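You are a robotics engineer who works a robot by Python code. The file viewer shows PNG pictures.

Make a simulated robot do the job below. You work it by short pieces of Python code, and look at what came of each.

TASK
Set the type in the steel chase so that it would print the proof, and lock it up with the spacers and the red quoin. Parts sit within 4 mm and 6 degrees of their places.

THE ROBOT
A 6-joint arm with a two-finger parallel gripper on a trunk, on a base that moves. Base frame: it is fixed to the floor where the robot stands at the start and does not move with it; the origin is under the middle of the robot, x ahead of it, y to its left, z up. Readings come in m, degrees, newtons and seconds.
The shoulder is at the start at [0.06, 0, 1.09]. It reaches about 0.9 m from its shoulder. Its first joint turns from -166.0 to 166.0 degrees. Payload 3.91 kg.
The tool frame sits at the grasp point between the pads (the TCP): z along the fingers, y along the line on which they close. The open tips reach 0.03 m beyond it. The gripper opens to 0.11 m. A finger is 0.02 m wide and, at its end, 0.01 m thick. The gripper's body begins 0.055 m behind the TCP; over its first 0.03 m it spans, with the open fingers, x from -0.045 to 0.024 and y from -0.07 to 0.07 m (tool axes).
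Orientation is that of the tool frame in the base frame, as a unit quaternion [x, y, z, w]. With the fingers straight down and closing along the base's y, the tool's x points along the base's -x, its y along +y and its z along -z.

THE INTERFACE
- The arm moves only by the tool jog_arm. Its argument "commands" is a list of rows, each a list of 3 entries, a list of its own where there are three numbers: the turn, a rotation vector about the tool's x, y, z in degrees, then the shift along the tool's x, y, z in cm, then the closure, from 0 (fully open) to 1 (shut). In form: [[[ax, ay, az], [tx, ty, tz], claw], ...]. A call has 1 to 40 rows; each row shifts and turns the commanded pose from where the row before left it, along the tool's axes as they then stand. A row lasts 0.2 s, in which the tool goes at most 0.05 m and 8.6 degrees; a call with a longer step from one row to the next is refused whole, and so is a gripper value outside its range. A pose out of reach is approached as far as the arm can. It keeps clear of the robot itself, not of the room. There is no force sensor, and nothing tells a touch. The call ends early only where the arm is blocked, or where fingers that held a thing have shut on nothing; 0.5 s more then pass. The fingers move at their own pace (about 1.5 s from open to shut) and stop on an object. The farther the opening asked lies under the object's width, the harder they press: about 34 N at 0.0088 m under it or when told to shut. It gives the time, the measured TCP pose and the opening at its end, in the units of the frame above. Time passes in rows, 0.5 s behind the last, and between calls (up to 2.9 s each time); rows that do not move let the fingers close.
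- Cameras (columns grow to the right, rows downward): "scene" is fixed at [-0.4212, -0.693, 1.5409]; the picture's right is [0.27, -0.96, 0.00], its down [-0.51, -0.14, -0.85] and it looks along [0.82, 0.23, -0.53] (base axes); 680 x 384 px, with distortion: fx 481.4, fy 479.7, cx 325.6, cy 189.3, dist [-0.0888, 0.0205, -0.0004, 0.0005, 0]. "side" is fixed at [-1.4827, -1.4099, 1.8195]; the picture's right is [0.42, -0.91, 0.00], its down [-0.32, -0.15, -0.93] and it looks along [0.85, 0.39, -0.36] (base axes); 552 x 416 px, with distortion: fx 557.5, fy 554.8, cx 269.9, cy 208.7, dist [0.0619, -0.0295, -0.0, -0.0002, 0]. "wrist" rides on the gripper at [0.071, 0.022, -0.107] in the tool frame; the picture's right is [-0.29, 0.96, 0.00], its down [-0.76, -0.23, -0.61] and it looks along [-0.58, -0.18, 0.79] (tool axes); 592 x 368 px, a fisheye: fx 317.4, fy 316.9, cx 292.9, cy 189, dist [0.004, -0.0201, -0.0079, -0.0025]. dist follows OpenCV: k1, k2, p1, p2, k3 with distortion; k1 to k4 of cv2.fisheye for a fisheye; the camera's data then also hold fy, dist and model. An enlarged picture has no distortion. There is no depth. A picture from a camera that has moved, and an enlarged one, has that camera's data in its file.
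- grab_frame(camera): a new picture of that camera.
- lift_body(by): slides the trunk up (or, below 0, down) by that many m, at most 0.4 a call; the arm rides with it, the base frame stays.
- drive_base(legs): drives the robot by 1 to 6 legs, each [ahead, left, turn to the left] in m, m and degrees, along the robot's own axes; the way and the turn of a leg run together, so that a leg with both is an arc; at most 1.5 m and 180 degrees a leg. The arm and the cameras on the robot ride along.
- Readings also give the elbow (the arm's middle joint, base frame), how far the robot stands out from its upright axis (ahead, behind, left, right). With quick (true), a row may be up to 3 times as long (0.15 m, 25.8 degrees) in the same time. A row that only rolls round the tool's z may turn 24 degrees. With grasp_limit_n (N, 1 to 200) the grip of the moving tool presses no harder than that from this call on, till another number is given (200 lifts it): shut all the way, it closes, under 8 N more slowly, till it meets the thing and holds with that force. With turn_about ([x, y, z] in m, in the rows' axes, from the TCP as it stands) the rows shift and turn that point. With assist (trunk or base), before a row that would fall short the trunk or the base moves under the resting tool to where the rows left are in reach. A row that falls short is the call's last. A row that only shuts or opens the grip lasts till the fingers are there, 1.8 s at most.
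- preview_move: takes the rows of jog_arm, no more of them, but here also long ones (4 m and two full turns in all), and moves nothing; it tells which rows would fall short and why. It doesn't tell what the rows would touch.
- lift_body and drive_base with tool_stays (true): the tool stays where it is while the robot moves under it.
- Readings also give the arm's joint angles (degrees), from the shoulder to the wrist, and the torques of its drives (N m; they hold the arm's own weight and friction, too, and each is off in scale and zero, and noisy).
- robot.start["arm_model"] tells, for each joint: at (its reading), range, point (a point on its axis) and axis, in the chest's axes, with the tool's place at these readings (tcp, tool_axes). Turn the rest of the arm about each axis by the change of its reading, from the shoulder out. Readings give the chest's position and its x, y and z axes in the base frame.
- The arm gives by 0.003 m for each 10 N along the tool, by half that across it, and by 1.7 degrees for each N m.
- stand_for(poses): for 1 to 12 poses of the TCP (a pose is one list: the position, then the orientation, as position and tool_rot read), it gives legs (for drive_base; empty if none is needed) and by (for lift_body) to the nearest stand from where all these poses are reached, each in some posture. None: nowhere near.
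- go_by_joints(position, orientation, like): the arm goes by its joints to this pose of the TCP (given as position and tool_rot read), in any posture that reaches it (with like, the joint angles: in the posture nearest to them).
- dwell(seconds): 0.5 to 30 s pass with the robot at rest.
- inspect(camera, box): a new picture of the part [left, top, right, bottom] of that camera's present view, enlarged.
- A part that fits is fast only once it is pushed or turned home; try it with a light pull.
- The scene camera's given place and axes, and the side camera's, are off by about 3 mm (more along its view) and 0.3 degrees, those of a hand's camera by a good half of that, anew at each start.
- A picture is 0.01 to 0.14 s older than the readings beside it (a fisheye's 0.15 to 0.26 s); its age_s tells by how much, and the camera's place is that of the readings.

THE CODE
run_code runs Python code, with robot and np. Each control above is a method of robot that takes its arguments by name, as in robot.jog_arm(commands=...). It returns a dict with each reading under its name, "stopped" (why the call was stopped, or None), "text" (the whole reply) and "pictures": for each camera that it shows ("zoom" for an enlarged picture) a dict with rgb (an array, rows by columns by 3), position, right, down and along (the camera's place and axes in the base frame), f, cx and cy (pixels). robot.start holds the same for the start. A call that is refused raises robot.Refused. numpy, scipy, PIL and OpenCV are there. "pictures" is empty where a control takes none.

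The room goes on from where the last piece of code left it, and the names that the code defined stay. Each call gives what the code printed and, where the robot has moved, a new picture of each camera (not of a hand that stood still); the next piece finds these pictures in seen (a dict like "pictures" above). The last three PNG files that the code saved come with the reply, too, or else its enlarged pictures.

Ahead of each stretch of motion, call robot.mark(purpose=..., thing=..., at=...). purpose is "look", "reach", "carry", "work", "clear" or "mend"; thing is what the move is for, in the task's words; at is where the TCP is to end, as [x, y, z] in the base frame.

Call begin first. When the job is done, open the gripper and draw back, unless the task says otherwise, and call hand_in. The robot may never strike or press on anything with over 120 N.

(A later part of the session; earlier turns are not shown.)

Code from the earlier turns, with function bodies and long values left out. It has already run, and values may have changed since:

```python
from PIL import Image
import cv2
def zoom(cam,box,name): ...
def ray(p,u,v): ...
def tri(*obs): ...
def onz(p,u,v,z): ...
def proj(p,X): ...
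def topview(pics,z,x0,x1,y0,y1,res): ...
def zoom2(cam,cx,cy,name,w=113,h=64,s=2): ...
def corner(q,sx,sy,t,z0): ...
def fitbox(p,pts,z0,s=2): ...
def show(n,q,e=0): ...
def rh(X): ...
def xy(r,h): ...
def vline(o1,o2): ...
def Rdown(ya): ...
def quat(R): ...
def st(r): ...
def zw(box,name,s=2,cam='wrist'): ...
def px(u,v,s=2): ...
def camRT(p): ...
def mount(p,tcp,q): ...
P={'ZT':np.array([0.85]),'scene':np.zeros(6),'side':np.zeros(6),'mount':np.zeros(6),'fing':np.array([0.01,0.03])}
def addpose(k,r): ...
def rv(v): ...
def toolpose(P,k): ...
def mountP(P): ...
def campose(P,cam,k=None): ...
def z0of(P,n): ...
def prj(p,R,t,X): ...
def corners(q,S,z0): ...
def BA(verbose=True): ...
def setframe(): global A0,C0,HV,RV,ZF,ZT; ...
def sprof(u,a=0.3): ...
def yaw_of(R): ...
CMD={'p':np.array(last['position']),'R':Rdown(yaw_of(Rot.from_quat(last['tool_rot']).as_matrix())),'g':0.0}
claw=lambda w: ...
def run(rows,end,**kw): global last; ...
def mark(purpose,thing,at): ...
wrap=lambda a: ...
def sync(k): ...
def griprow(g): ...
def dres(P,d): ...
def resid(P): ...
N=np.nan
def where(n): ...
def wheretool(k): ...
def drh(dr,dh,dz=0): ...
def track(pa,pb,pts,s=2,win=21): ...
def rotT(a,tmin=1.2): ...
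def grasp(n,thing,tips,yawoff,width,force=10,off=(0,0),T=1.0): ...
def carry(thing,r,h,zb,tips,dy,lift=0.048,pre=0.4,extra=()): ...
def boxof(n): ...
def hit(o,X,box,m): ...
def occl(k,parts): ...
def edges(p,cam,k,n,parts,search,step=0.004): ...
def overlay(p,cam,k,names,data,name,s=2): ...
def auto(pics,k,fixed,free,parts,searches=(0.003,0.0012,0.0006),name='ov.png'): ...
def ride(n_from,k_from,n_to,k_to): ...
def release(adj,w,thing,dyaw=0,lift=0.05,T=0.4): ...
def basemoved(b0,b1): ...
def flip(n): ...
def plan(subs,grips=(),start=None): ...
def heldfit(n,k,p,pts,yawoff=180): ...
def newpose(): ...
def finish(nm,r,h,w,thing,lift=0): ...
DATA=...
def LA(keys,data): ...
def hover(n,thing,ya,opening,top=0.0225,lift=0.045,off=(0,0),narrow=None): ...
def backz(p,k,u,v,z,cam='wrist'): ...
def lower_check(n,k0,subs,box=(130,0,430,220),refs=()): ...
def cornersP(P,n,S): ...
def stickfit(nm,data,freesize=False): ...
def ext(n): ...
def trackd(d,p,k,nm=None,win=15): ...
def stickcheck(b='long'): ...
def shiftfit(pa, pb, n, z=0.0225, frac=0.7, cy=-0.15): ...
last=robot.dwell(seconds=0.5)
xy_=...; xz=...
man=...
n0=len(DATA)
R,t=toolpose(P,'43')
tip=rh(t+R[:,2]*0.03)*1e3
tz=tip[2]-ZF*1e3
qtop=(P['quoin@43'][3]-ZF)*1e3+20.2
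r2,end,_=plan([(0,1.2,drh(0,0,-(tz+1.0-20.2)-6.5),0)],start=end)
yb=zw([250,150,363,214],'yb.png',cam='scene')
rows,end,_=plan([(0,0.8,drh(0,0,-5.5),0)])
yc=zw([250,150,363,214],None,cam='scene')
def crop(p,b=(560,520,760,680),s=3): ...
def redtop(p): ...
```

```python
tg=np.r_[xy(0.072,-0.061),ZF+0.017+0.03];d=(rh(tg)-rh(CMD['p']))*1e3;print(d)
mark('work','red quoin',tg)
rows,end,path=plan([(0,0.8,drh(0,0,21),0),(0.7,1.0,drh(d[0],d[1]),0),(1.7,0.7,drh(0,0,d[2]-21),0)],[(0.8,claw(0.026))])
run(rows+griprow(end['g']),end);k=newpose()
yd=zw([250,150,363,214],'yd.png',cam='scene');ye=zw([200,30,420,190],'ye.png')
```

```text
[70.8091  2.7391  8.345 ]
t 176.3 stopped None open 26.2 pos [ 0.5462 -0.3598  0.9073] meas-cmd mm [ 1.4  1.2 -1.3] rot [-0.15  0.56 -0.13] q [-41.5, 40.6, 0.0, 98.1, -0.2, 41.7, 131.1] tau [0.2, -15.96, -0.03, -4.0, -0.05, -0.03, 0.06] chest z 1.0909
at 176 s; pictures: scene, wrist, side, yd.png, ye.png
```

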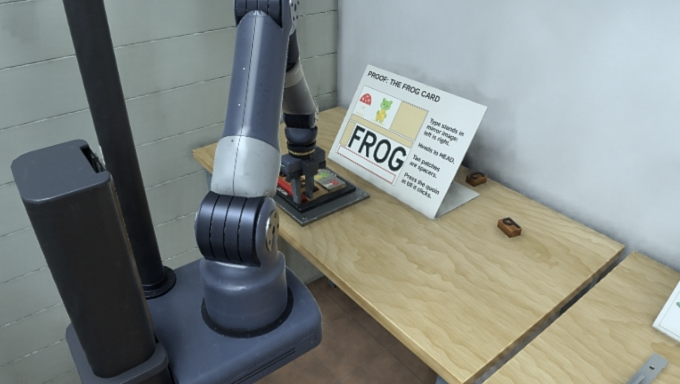

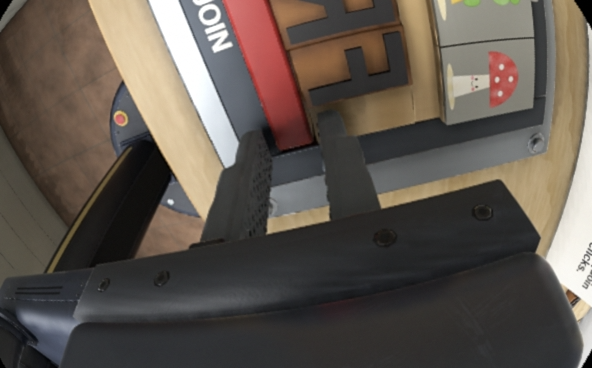

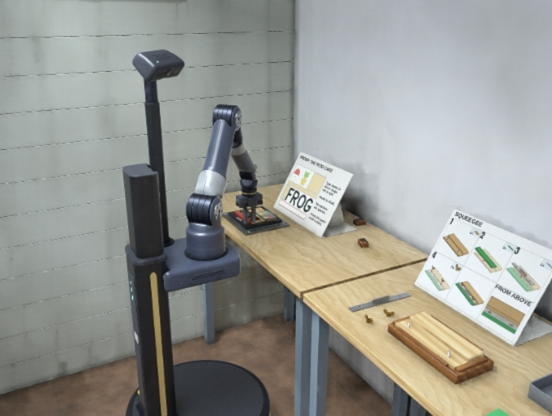

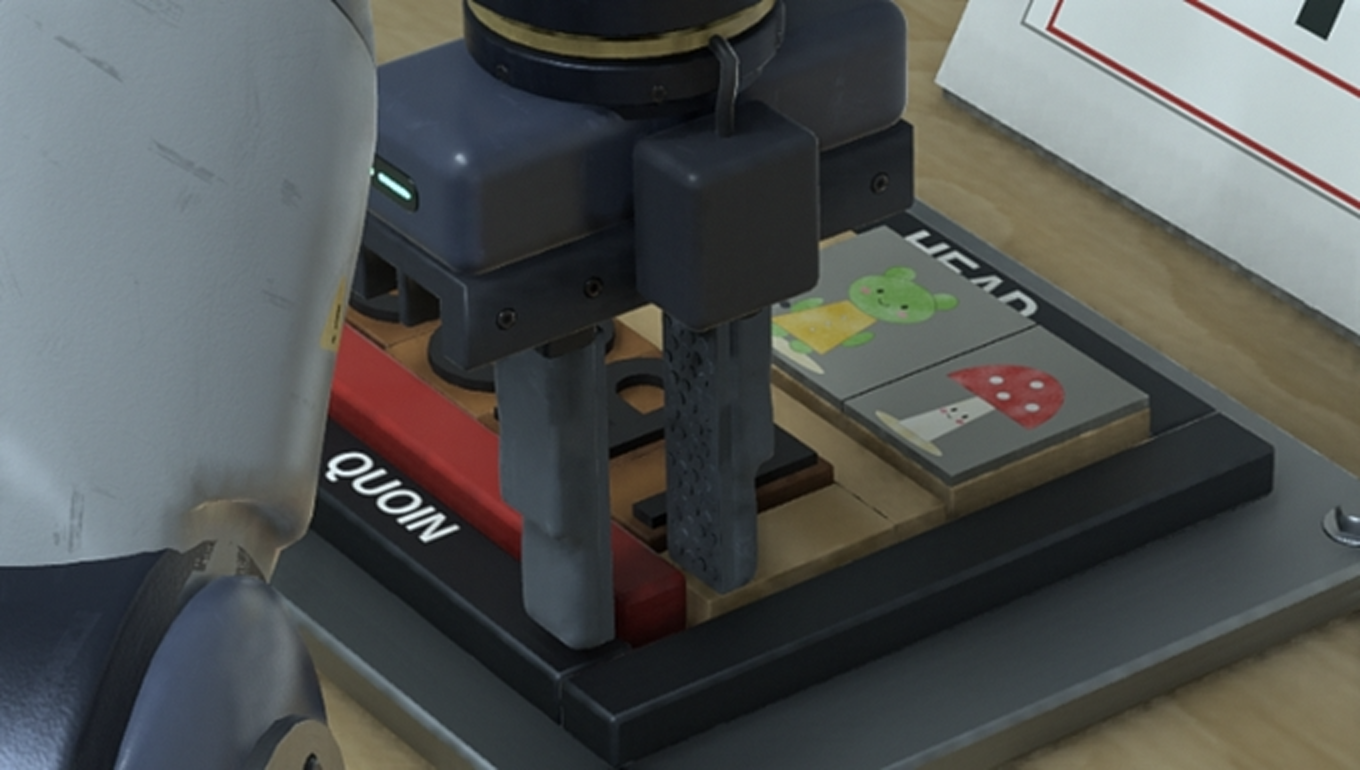

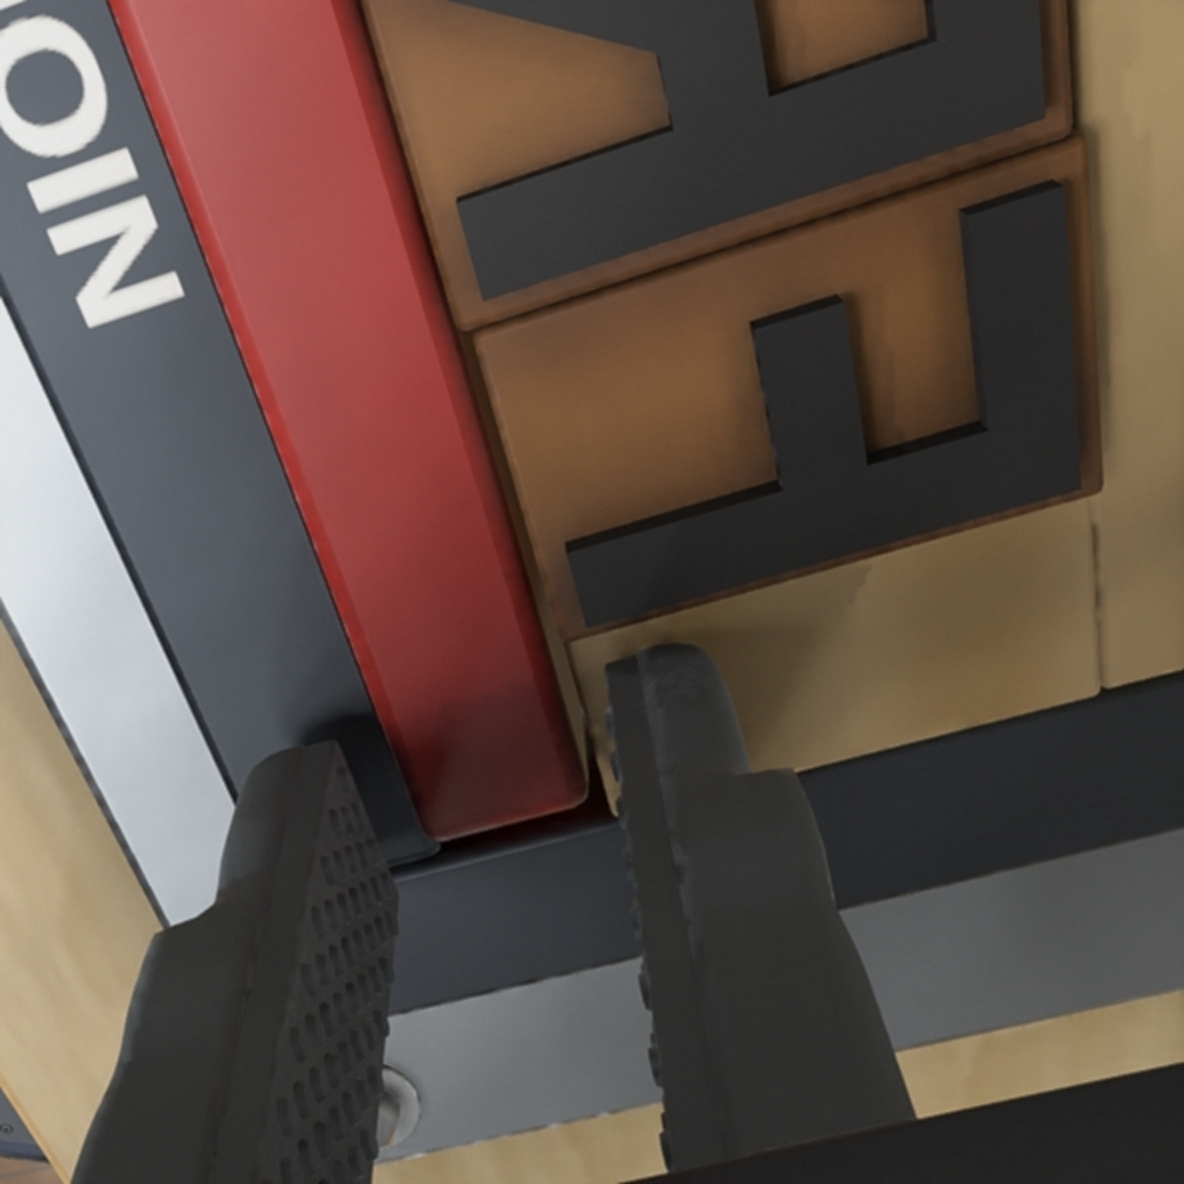

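```python
s=dict(CMD);s['g']=1.0
rows,end,_=plan([(0,0.6,drh(0,0,2.4),0)],start=s)
run(griprow(1.0)+rows+griprow(1.0),end,grasp_limit_n=10)
yf=zw([250,150,363,214],None,cam='scene')
def rededge(p,cols=(185,235)):
    a=p['rgb'].astype(float);m=np.clip(((a[...,0]-a[...,1])/(a[...,0]+a[...,1]+20)-0.25)/0.15,0,1);out=[]
    for c in range(*cols):
        y=int(175+(c-190)*0.70);out.append(m[y-8:y+10,c].sum())
    return np.mean(out)
print('quoin edge px',rededge(yd),rededge(yf),'hand px',track(yd,yf,[(507,317),(593,287),(880,183)]))
Image.fromarray(np.hstack([crop(p,(330,280,850,700),3) for p in(yd,yf)])).save('cmp.png')
```

```text
t 178.3 stopped None open 17.5 pos [ 0.5466 -0.3599  0.9073] meas-cmd mm [ 1.8  1.1 -3.7] rot [-0.1   0.2  -0.18] q [-41.5, 40.5, 0.0, 98.3, -0.2, 41.4, 131.2] tau [0.2, -17.12, 0.12, -4.58, 0.0, 0.27, -0.02] chest z 1.0909
quoin edge px 7.302855951512291 7.25720783589101 hand px [[ 0.6017  0.604 ]
 [ 0.3635  0.3282]
 [ 0.8256 -0.6986]]
at 178 s; pictures: scene, wrist, side, cmp.png
```

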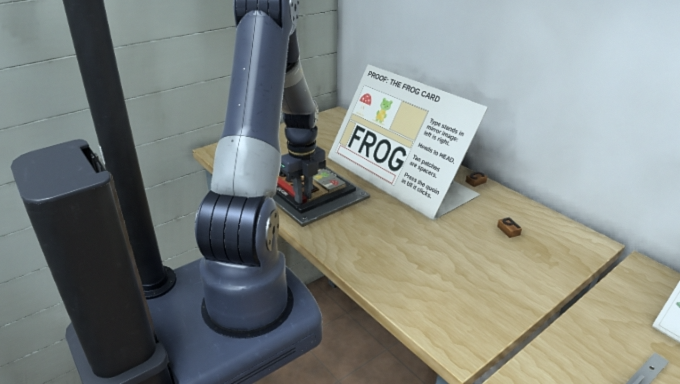

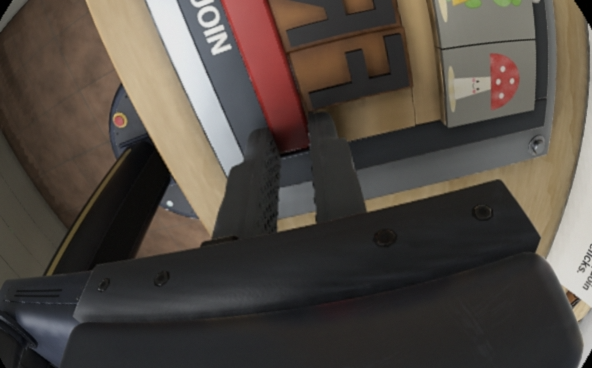

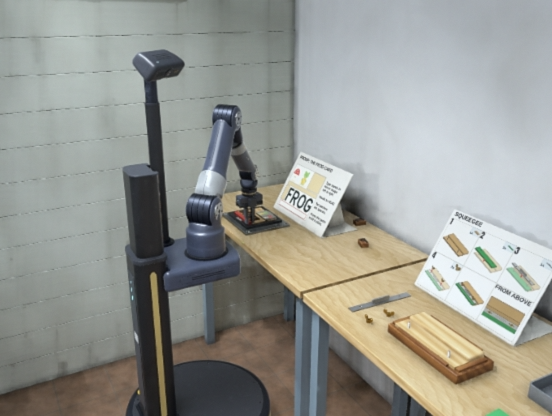

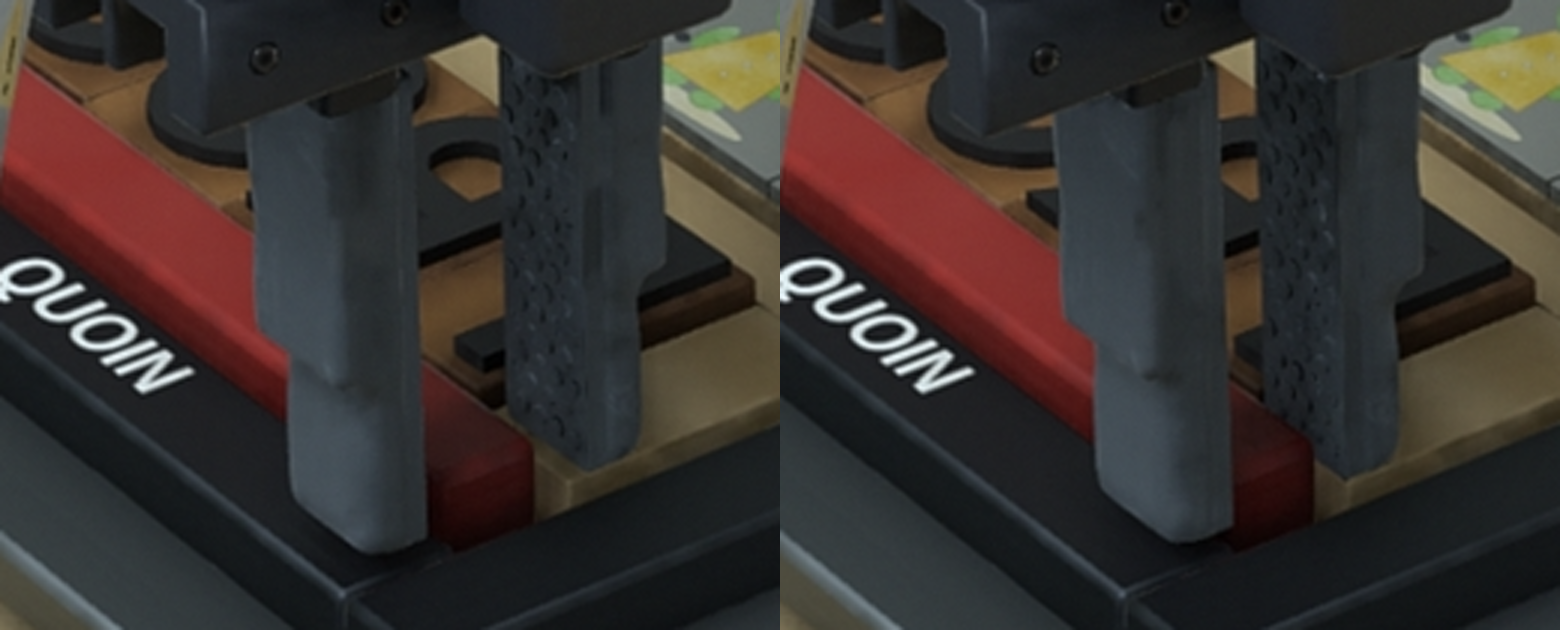

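```python
rows,end,_=plan([(0,0.4,drh(0,0,1.2),0)]);run(rows+griprow(1.0),end)
yg=zw([250,150,363,214],None,cam='scene')
hand=track(yd,yg,[(507,317),(593,287),(880,183)]);print('quoin edge px',rededge(yd),rededge(yg),'hand px',hand)
if abs(rededge(yg)-rededge(yd))<0.4 and last['joint torques'][1]<-17.5:
    rows,end,_=plan([(0,0.4,drh(0,0,-2.4),0)]);end['g']=claw(0.028);rows+=griprow(end['g'])
    r2,end,_=plan([(0,1.4,drh(0,0,130),0),(0.4,1.0,drh(0,20),0)],[(0.6,0.0)],start=end)
    mark('clear','red quoin',end['p']);run(rows+r2+griprow(0.0),end);k=newpose();print(k)
    yh=zw([170,0,450,120],'yh.png');yi=zw([255,150,368,220],'yi.png',cam='scene')
```

```text
t 179.0 stopped None open 17.5 pos [ 0.5451 -0.3594  0.9113] meas-cmd mm [ 0.3  1.6 -0.9] rot [-0.41  0.31 -0.18] q [-41.5, 40.1, 0.0, 98.3, -0.4, 41.8, 131.4] tau [-0.11, -16.38, 0.14, -3.37, 0.05, 0.4, 0.05] chest z 1.0909
quoin edge px 7.302855951512291 11.882600623509653 hand px [[ -1.2547 -11.6378]
 [ -0.7022 -13.0631]
 [  0.1198 -12.3109]]
at 179 s; pictures: scene, wrist, side, 270_zoom.png
```

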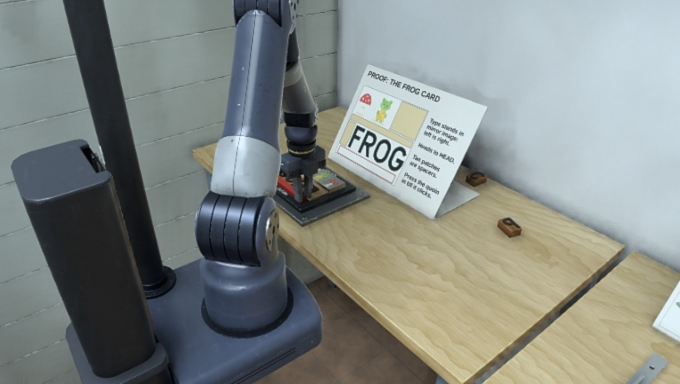

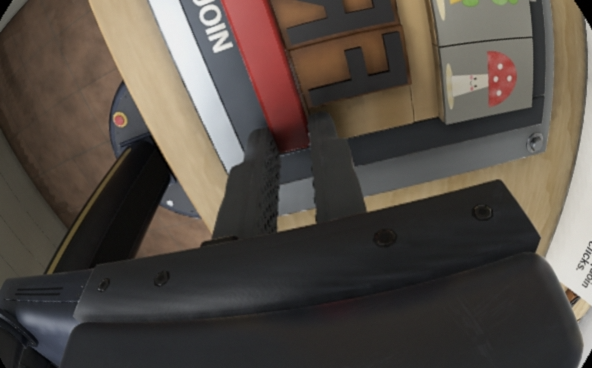

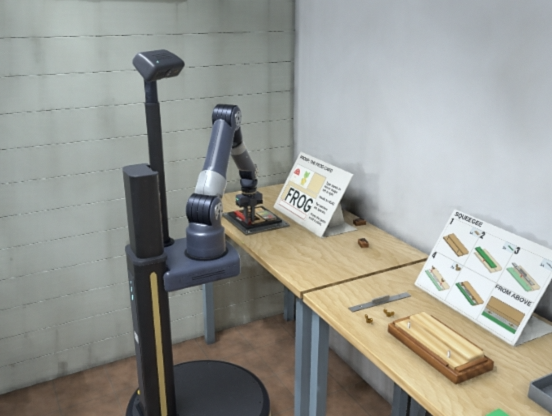

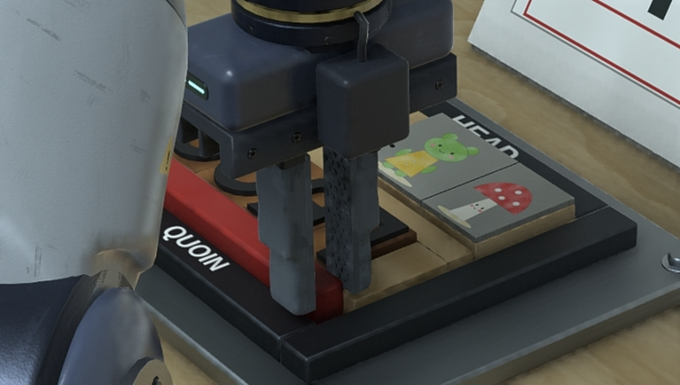

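```python
mark('mend','red quoin',CMD['p']+[0,0,0.016])
rows,end,_=plan([(0,1.2,drh(0,0,16),0)]);run(rows+griprow(1.0),end);k=newpose();print(k)
yj=zw([250,150,363,214],'yj.png',cam='scene');yk=zw([110,0,430,90],'yk.png');yl=zw([210,185,302,255],'yl.png',cam='side')
```

```text
t 180.6 stopped None open 17.7 pos [ 0.5458 -0.3612  0.9275] meas-cmd mm [ 1.  -0.2 -0.7] rot [-0.31  0.36 -0.13] q [-41.5, 38.0, 0.0, 97.9, -0.3, 44.3, 131.2] tau [0.63, -16.2, 0.12, -4.81, 0.09, 0.06, -0.05] chest z 1.0909
47
at 181 s; pictures: scene, wrist, side, yj.png, yk.png, yl.png
```

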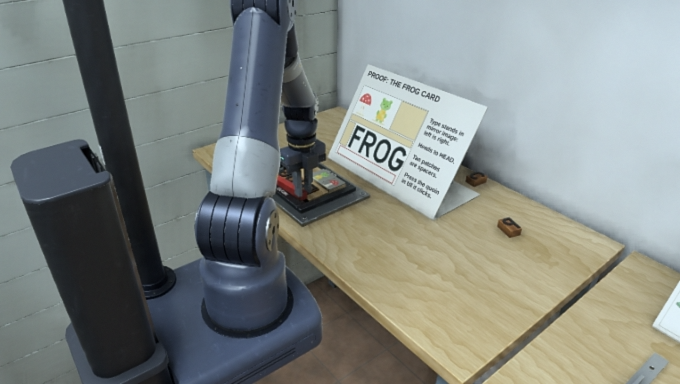

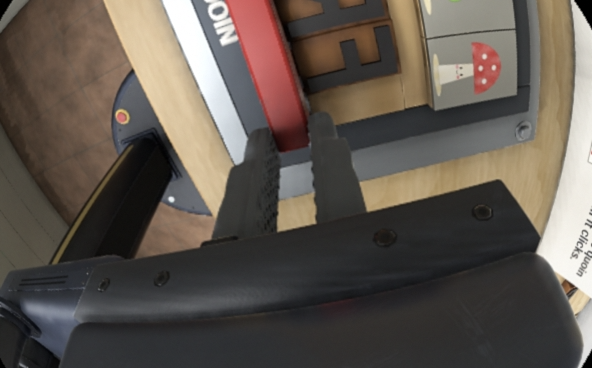

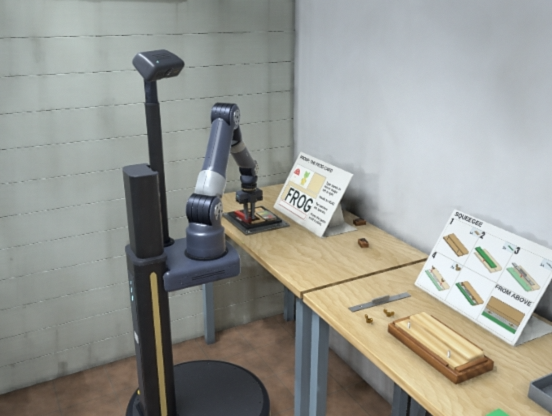

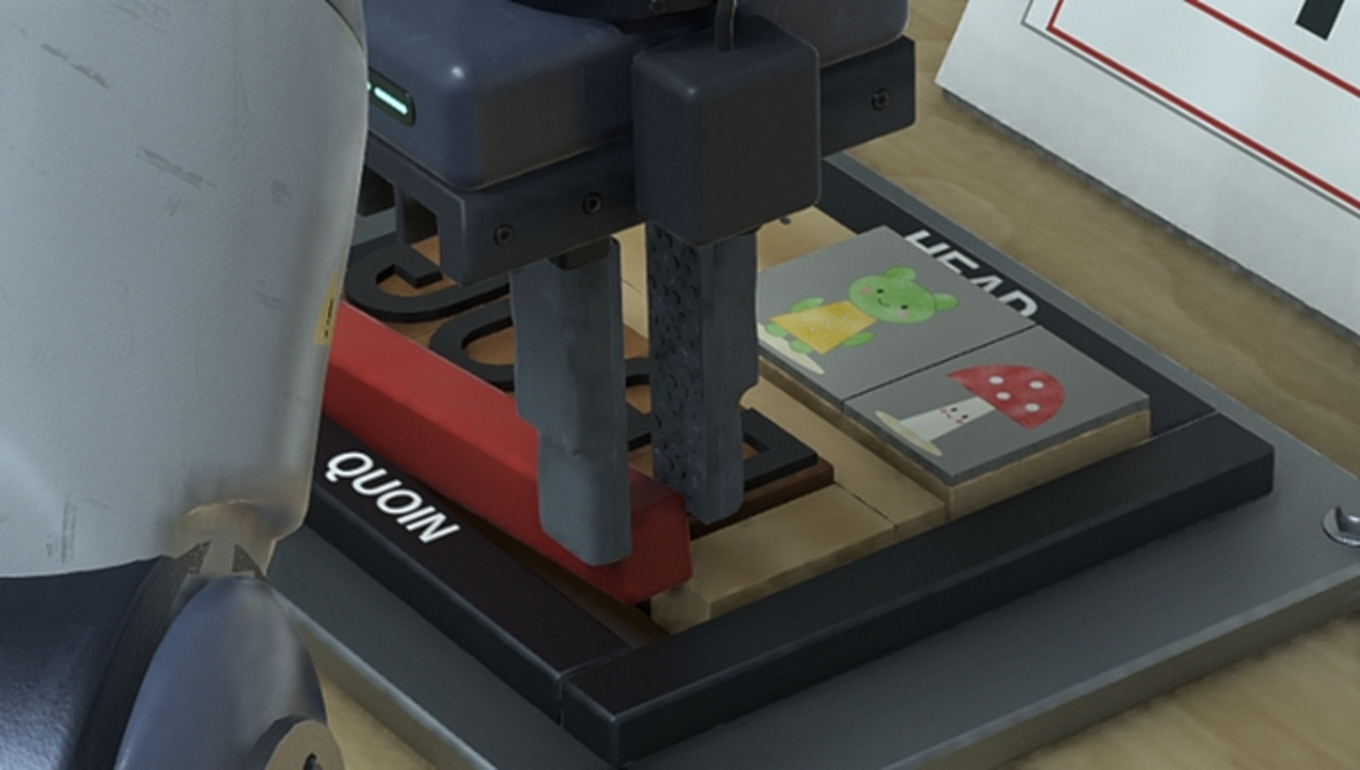

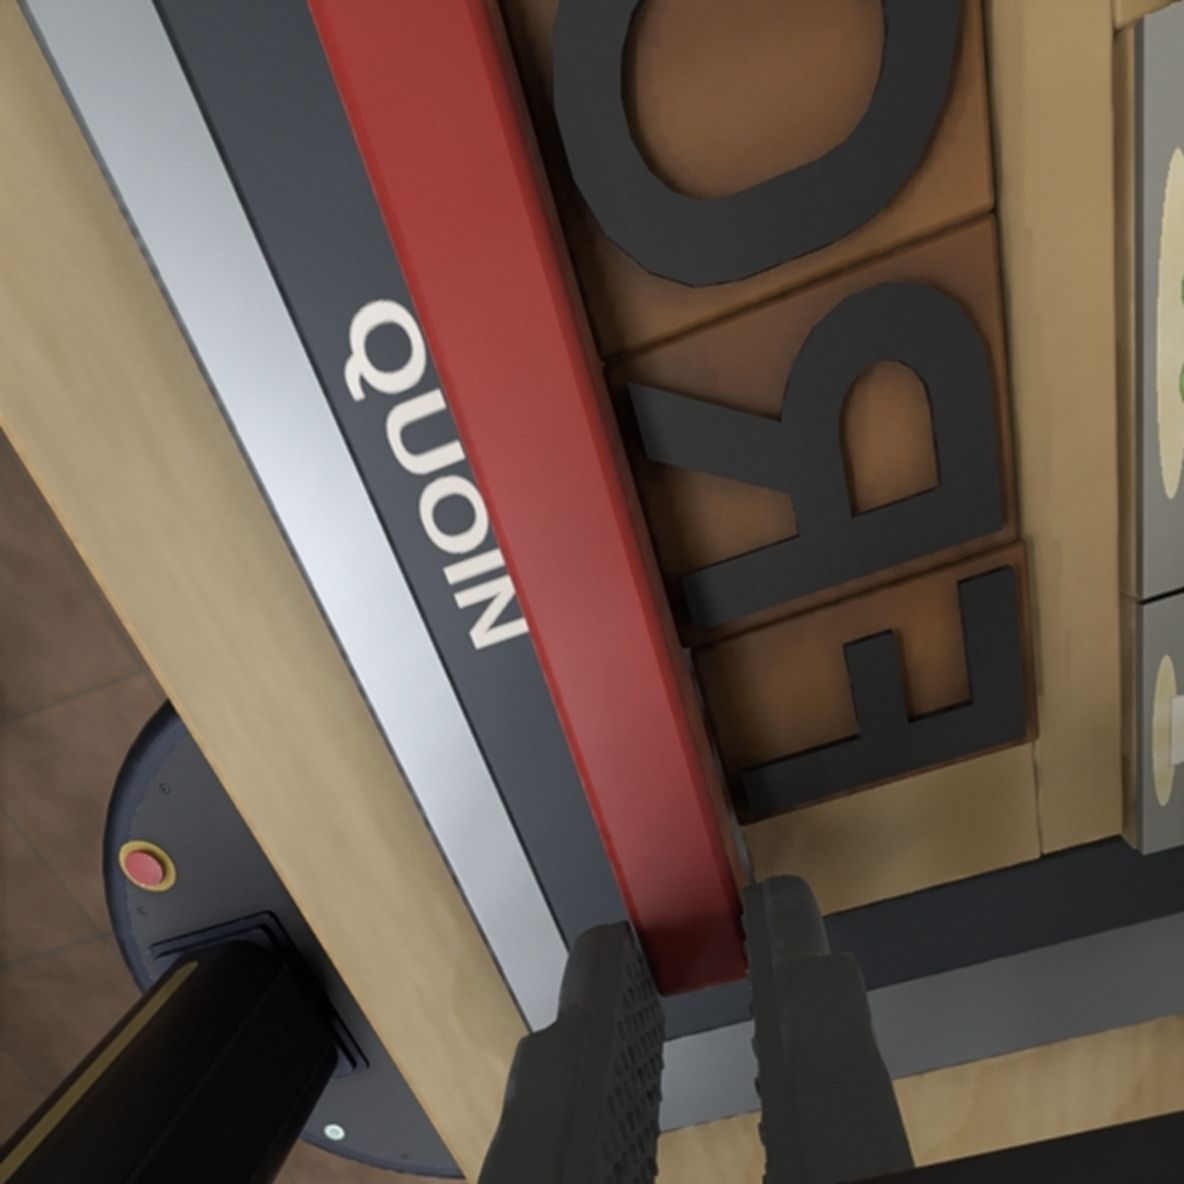

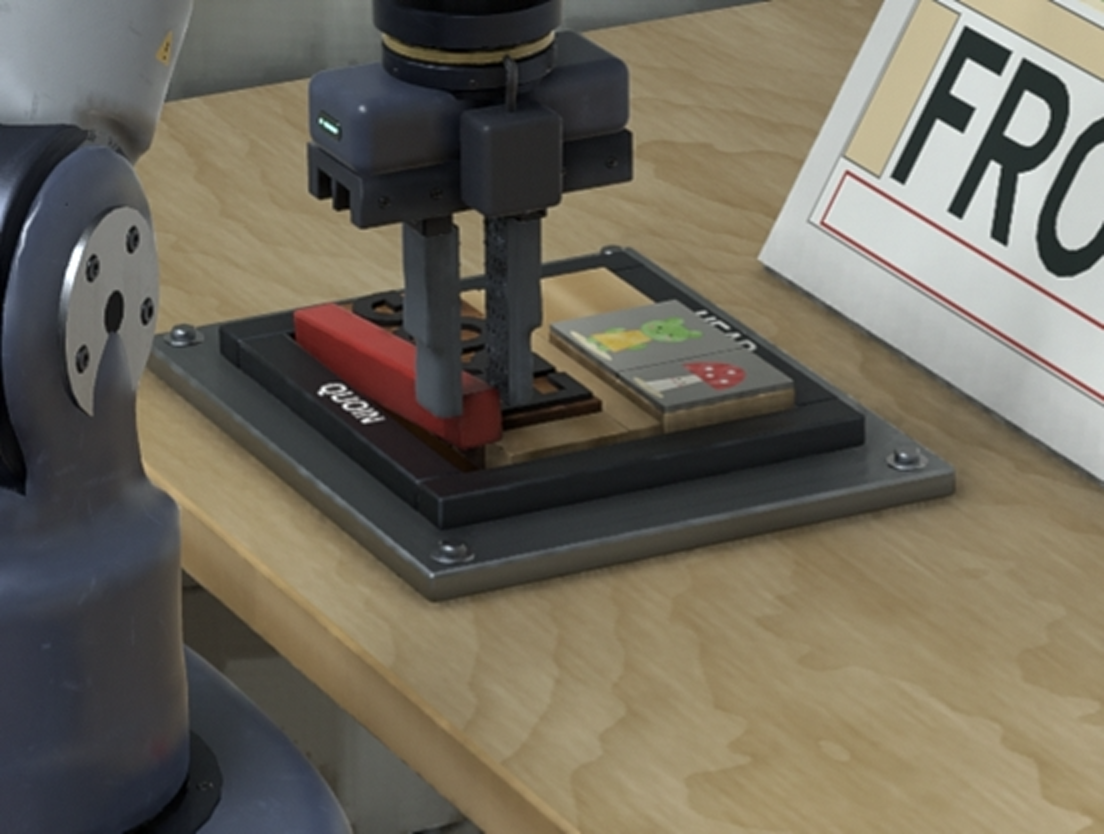

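```python
mark('mend','red quoin',CMD['p']-[0,0,0.0155])
rows,end,_=plan([(0,1.2,drh(0,0,-15.5),0)]);run(rows+griprow(1.0),end)
ym=zw([250,150,363,214],None,cam='scene');print('quoin edge px',rededge(yd),rededge(ym))
assert last['joint torques'][1]<-14
end=dict(CMD);end['g']=claw(0.026);run(griprow(end['g'])*2,end)
yn=zw([250,150,363,214],'yn.png',cam='scene');print('quoin edge px',rededge(yd),rededge(yn));yo=zw([210,185,302,255],'yo.png',cam='side')
```

```text
t 182.1 stopped None open 17.7 pos [ 0.5455 -0.3608  0.9122] meas-cmd mm [ 0.7  0.2 -0.5] rot [-0.05 -0.15 -0.18] q [-41.4, 39.9, 0.0, 98.5, -0.1, 41.5, 131.0] tau [0.67, -14.72, 0.12, -2.68, 0.01, 0.71, -0.02] chest z 1.0909
quoin edge px 7.302855951512291 9.897365600588929
t 182.9 stopped None open 25.8 pos [ 0.546  -0.3605  0.9118] meas-cmd mm [ 1.2  0.5 -0.9] rot [-0.21  0.67 -0.13] q [-41.5, 40.2, 0.0, 98.1, -0.2, 42.2, 131.3] tau [0.31, -16.03, 0.12, -4.3, -0.05, 0.11, 0.02] chest z 1.0909
quoin edge px 7.302855951512291 9.286301896002492
at 183 s; pictures: scene, wrist, side, yn.png, yo.png
```

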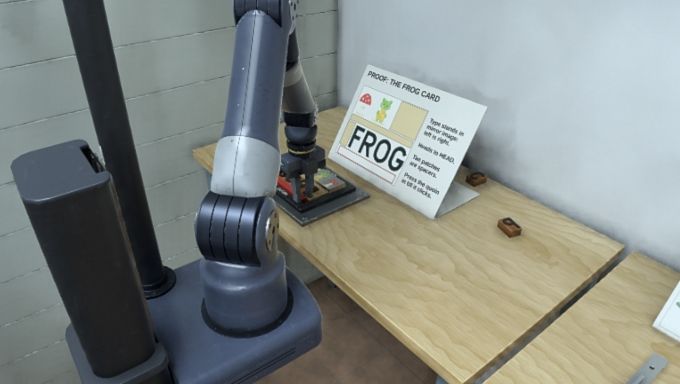

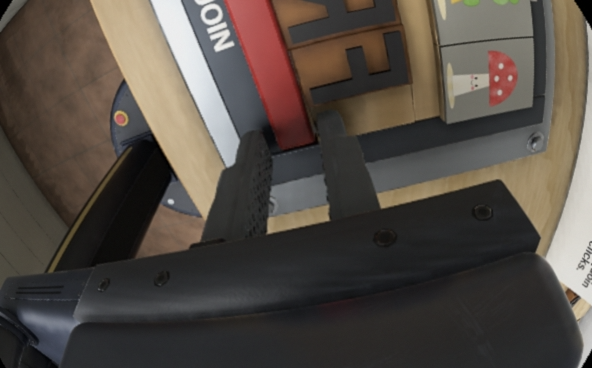

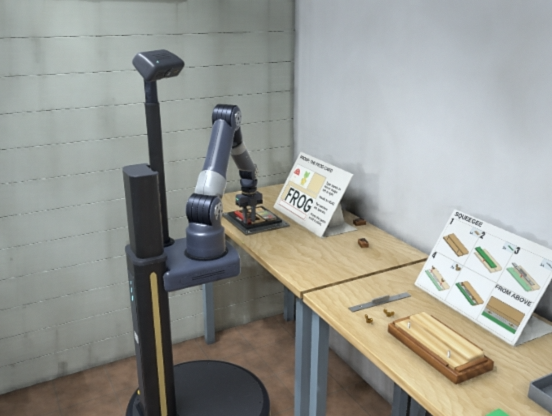

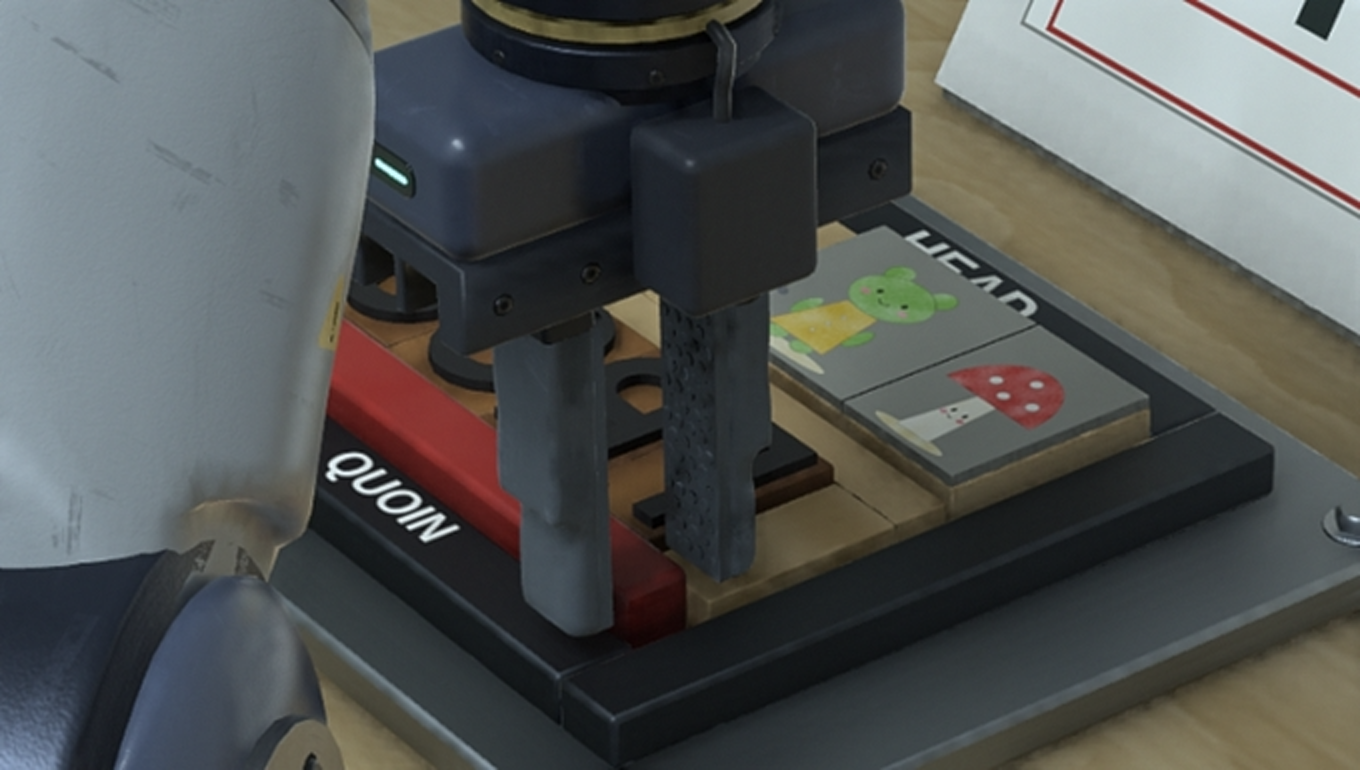

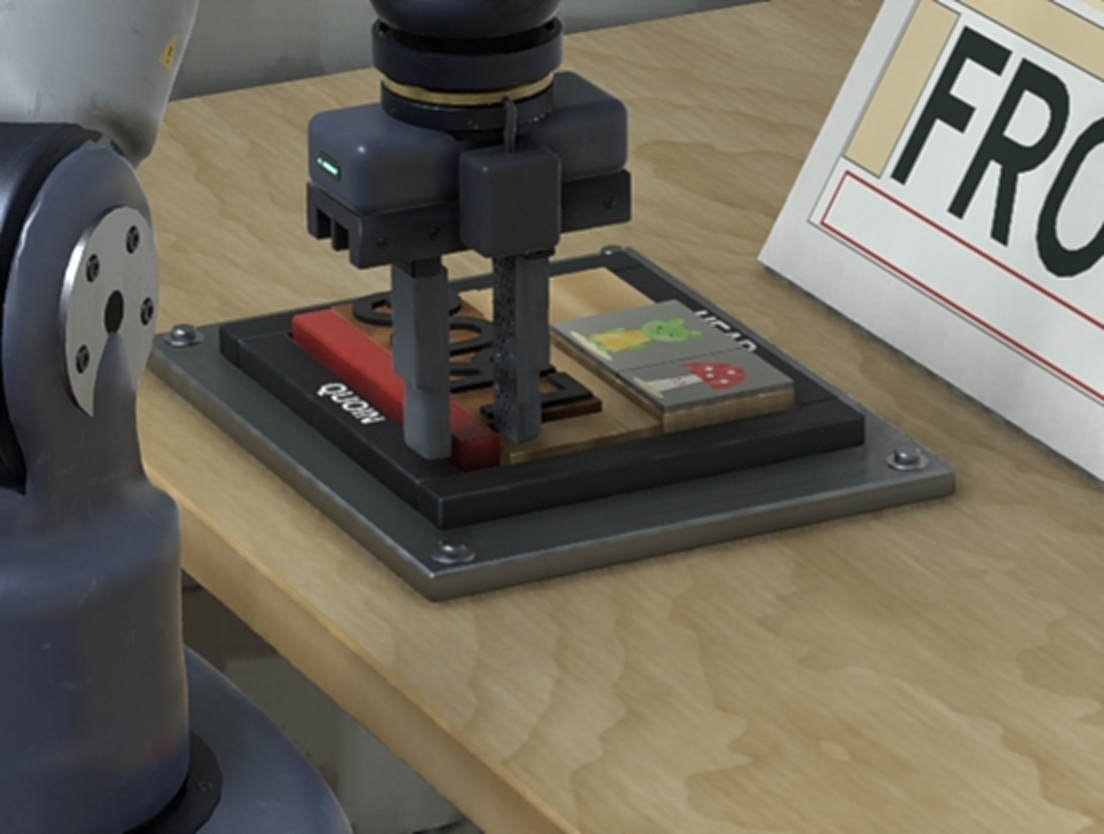

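```python
tg=np.r_[xy(0.0012,-0.063),ZF+0.0095+0.03];d=(rh(tg)-rh(CMD['p']))*1e3;print(d)
mark('work','red quoin',np.r_[xy(0,-0.063),ZF+0.0202+0.03])
rows,end,path=plan([(0,0.6,drh(0,0,10),0),(0.5,1.1,drh(d[0],d[1]),0),(1.7,1.5,drh(0,0,d[2]-10),0)],[(0.6,1.0)])
run(rows+griprow(1.0)*2,end)
yp=zw([250,150,363,214],'yp.png',cam='scene');print(redtop(yc),redtop(yp),track(yc,yp,[(624,603)],win=11))
```

```text
[-70.8  -2.  -11.6]
t 186.6 stopped None open 0.0 pos [ 0.5862 -0.3021  0.9136] meas-cmd mm [ 0.2  1.3 12.5] rot [-0.1  -0.05 -0.13] q [-48.3, 45.0, 0.0, 88.1, -0.2, 47.0, 138.0] tau [-1.54, -2.78, 0.09, 0.54, 0.6, -1.0, 0.04] chest z 1.0905
(np.float64(13.06), np.float64(6.68)) (np.float64(13.18), np.float64(6.93)) [[ 0.2628 -0.5055]]
at 187 s; pictures: scene, wrist, side, yp.png
```

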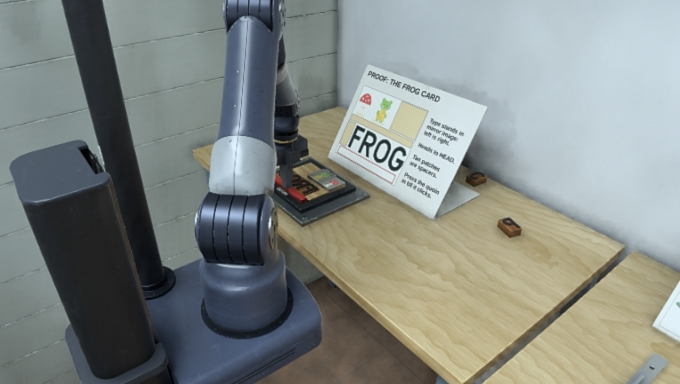

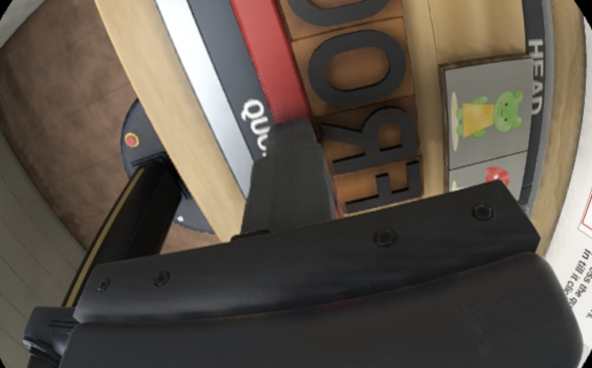

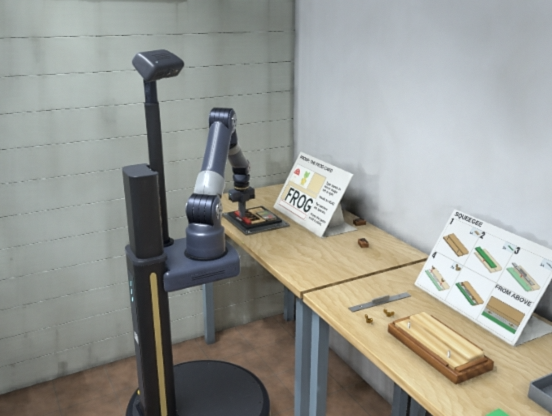

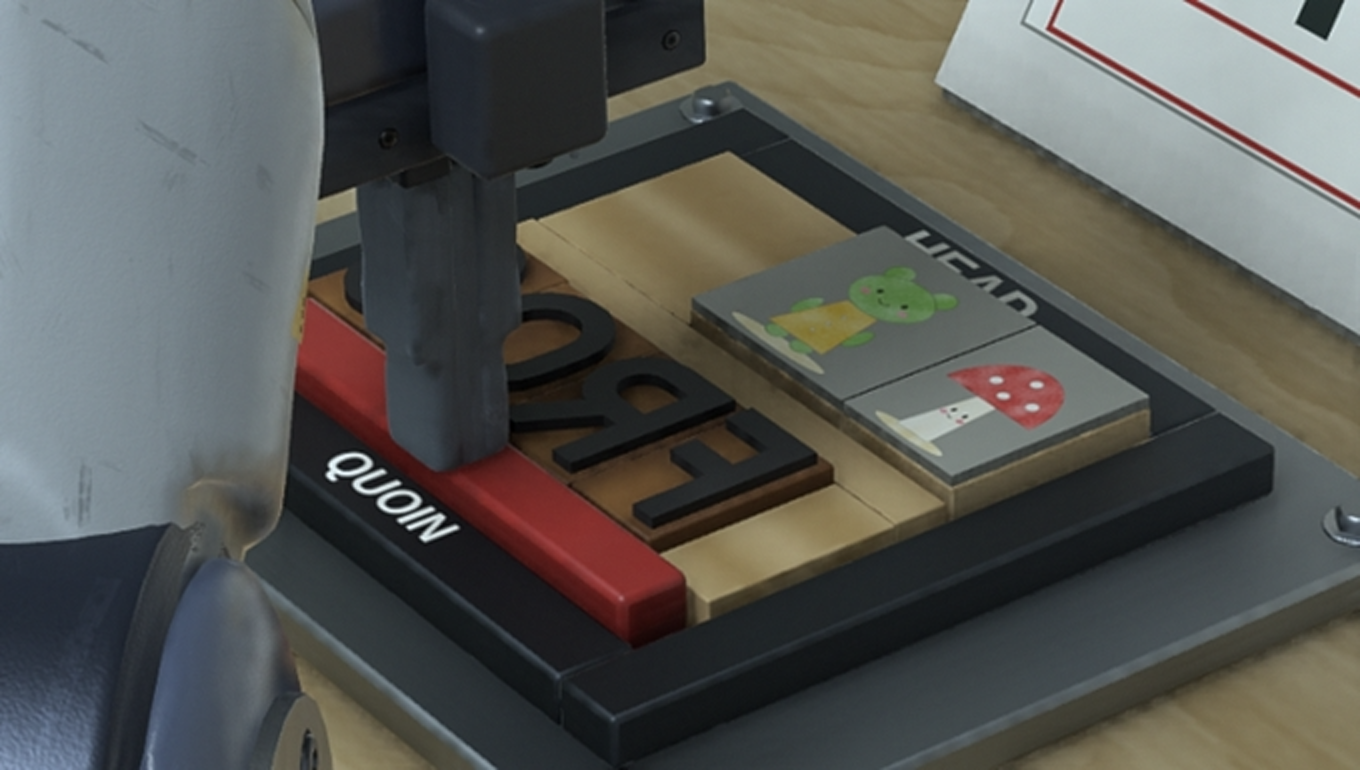

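```python
tg=np.r_[xy(0.072,-0.061),ZF+0.017+0.03];d=(rh(tg)-rh(CMD['p']))*1e3
mark('work','red quoin',tg)
rows,end,path=plan([(0,0.8,drh(0,0,20),0),(0.7,1.0,drh(d[0],d[1]),0),(1.7,0.7,drh(0,0,d[2]-20),0)],[(0.8,claw(0.026))])
run(rows+griprow(end['g']),end)
yq=zw([250,150,363,214],None,cam='scene');hv_=track(yd,yq,[(507,317),(593,287),(880,183)]);print('quoin edge px',rededge(yd),rededge(yq),'hand vs first try',hv_)
assert np.abs(hv_).max()<2.5
s=dict(CMD);s['g']=1.0
rows,end,_=plan([(0,0.6,drh(0,0,1.8),0)],start=s)
run(griprow(1.0)+rows+griprow(1.0)*2,end,grasp_limit_n=10)
yr=zw([250,150,363,214],None,cam='scene');print('quoin edge px',rededge(yq),rededge(yr),'hand px',track(yq,yr,[(507,317),(593,287),(880,183)]))
Image.fromarray(np.hstack([crop(p,(330,280,850,700),2) for p in(yq,yr)])).save('cmp.png')
```

```text
t 189.5 stopped None open 26.1 pos [ 0.5457 -0.3586  0.9078] meas-cmd mm [ 0.9  2.4 -0.8] rot [-0.1   0.46 -0.28] q [-41.5, 40.6, 0.0, 98.2, -0.2, 41.6, 131.1] tau [0.0, -15.75, 0.21, -3.97, -0.03, 0.0, 0.07] chest z 1.0911
quoin edge px 7.302855951512291 7.202608443228366 hand vs first try [[0.2433 1.7782]
 [0.5692 1.2696]
 [0.6056 1.1749]]
t 191.5 stopped None open 17.8 pos [ 0.5456 -0.3589  0.9083] meas-cmd mm [ 0.8  2.1 -2.1] rot [-0.31  0.36 -0.28] q [-41.5, 40.5, 0.0, 98.3, -0.3, 41.4, 131.3] tau [0.72, -16.95, 0.25, -3.89, -0.03, 0.45, -0.03] chest z 1.0911
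quoin edge px 7.202608443228366 7.295855910269564 hand px [[ 0.4683 -1.0476]
 [ 0.3815 -1.3528]
 [ 0.9437 -1.8394]]
at 192 s; pictures: scene, wrist, side, cmp.png
```

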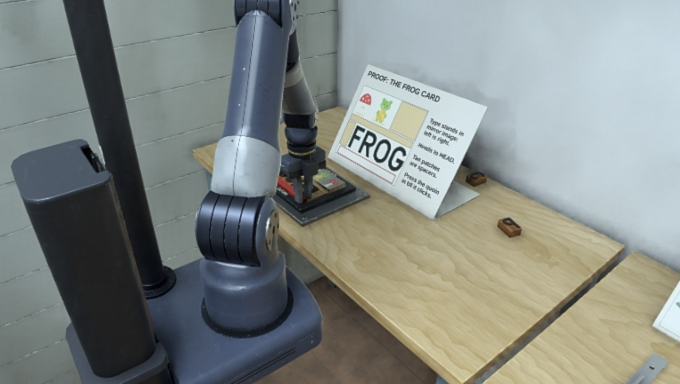

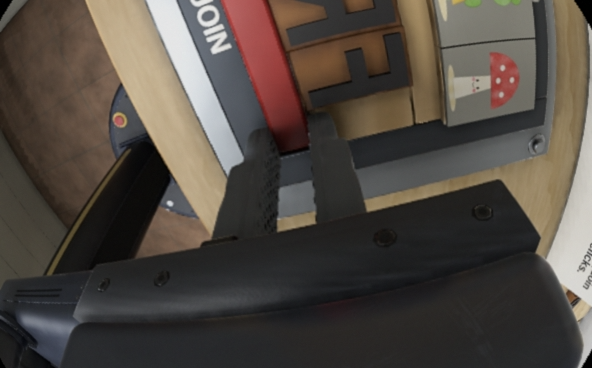

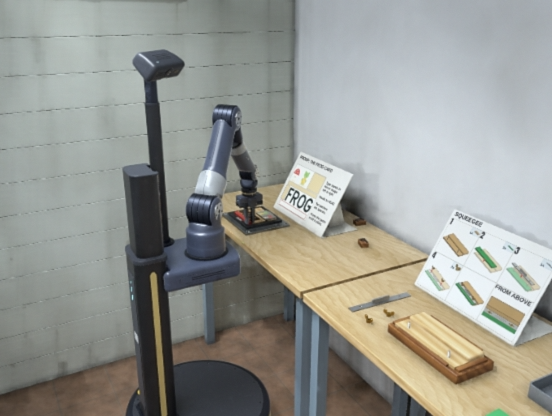

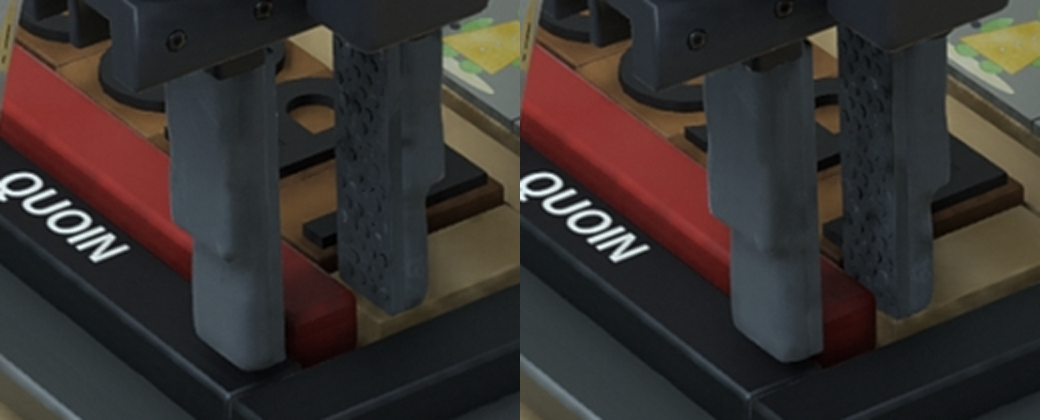

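```python
rows,end,_=plan([(0,0.2,drh(0,0,-0.8),0)]);end['g']=claw(0.028);rows+=griprow(end['g'])*2
r2,end,_=plan([(0,1.4,drh(0,0,130),0),(0.4,1.0,drh(0,30),0)],[(0.6,0.0)],start=end)
mark('clear','red quoin',end['p']);run(rows+r2+griprow(0.0)*2,end);k=newpose();print(k)
yh=zw([200,0,400,90],'yh.png');yi=zw([250,150,363,214],'yi.png',cam='scene')
print('quoin edge px',rededge(yq),rededge(yi),track(yp,yi,[(624,603)],win=11))
```

```text
t 194.2 stopped None open 110.1 pos [ 0.5698 -0.3767  1.038 ] meas-cmd mm [ 1.1  2.5 -1.6] rot [-0.26  0.26 -0.28] q [-39.1, 29.0, 0.0, 88.1, -0.3, 63.1, 128.7] tau [0.58, -14.75, 0.09, -6.16, -0.06, 0.06, 0.02] chest z 1.0911
48
quoin edge px 7.202608443228366 7.41540708263998 [[-0.4103  0.3396]]
at 194 s; pictures: scene, wrist, side, yh.png, yi.png
```

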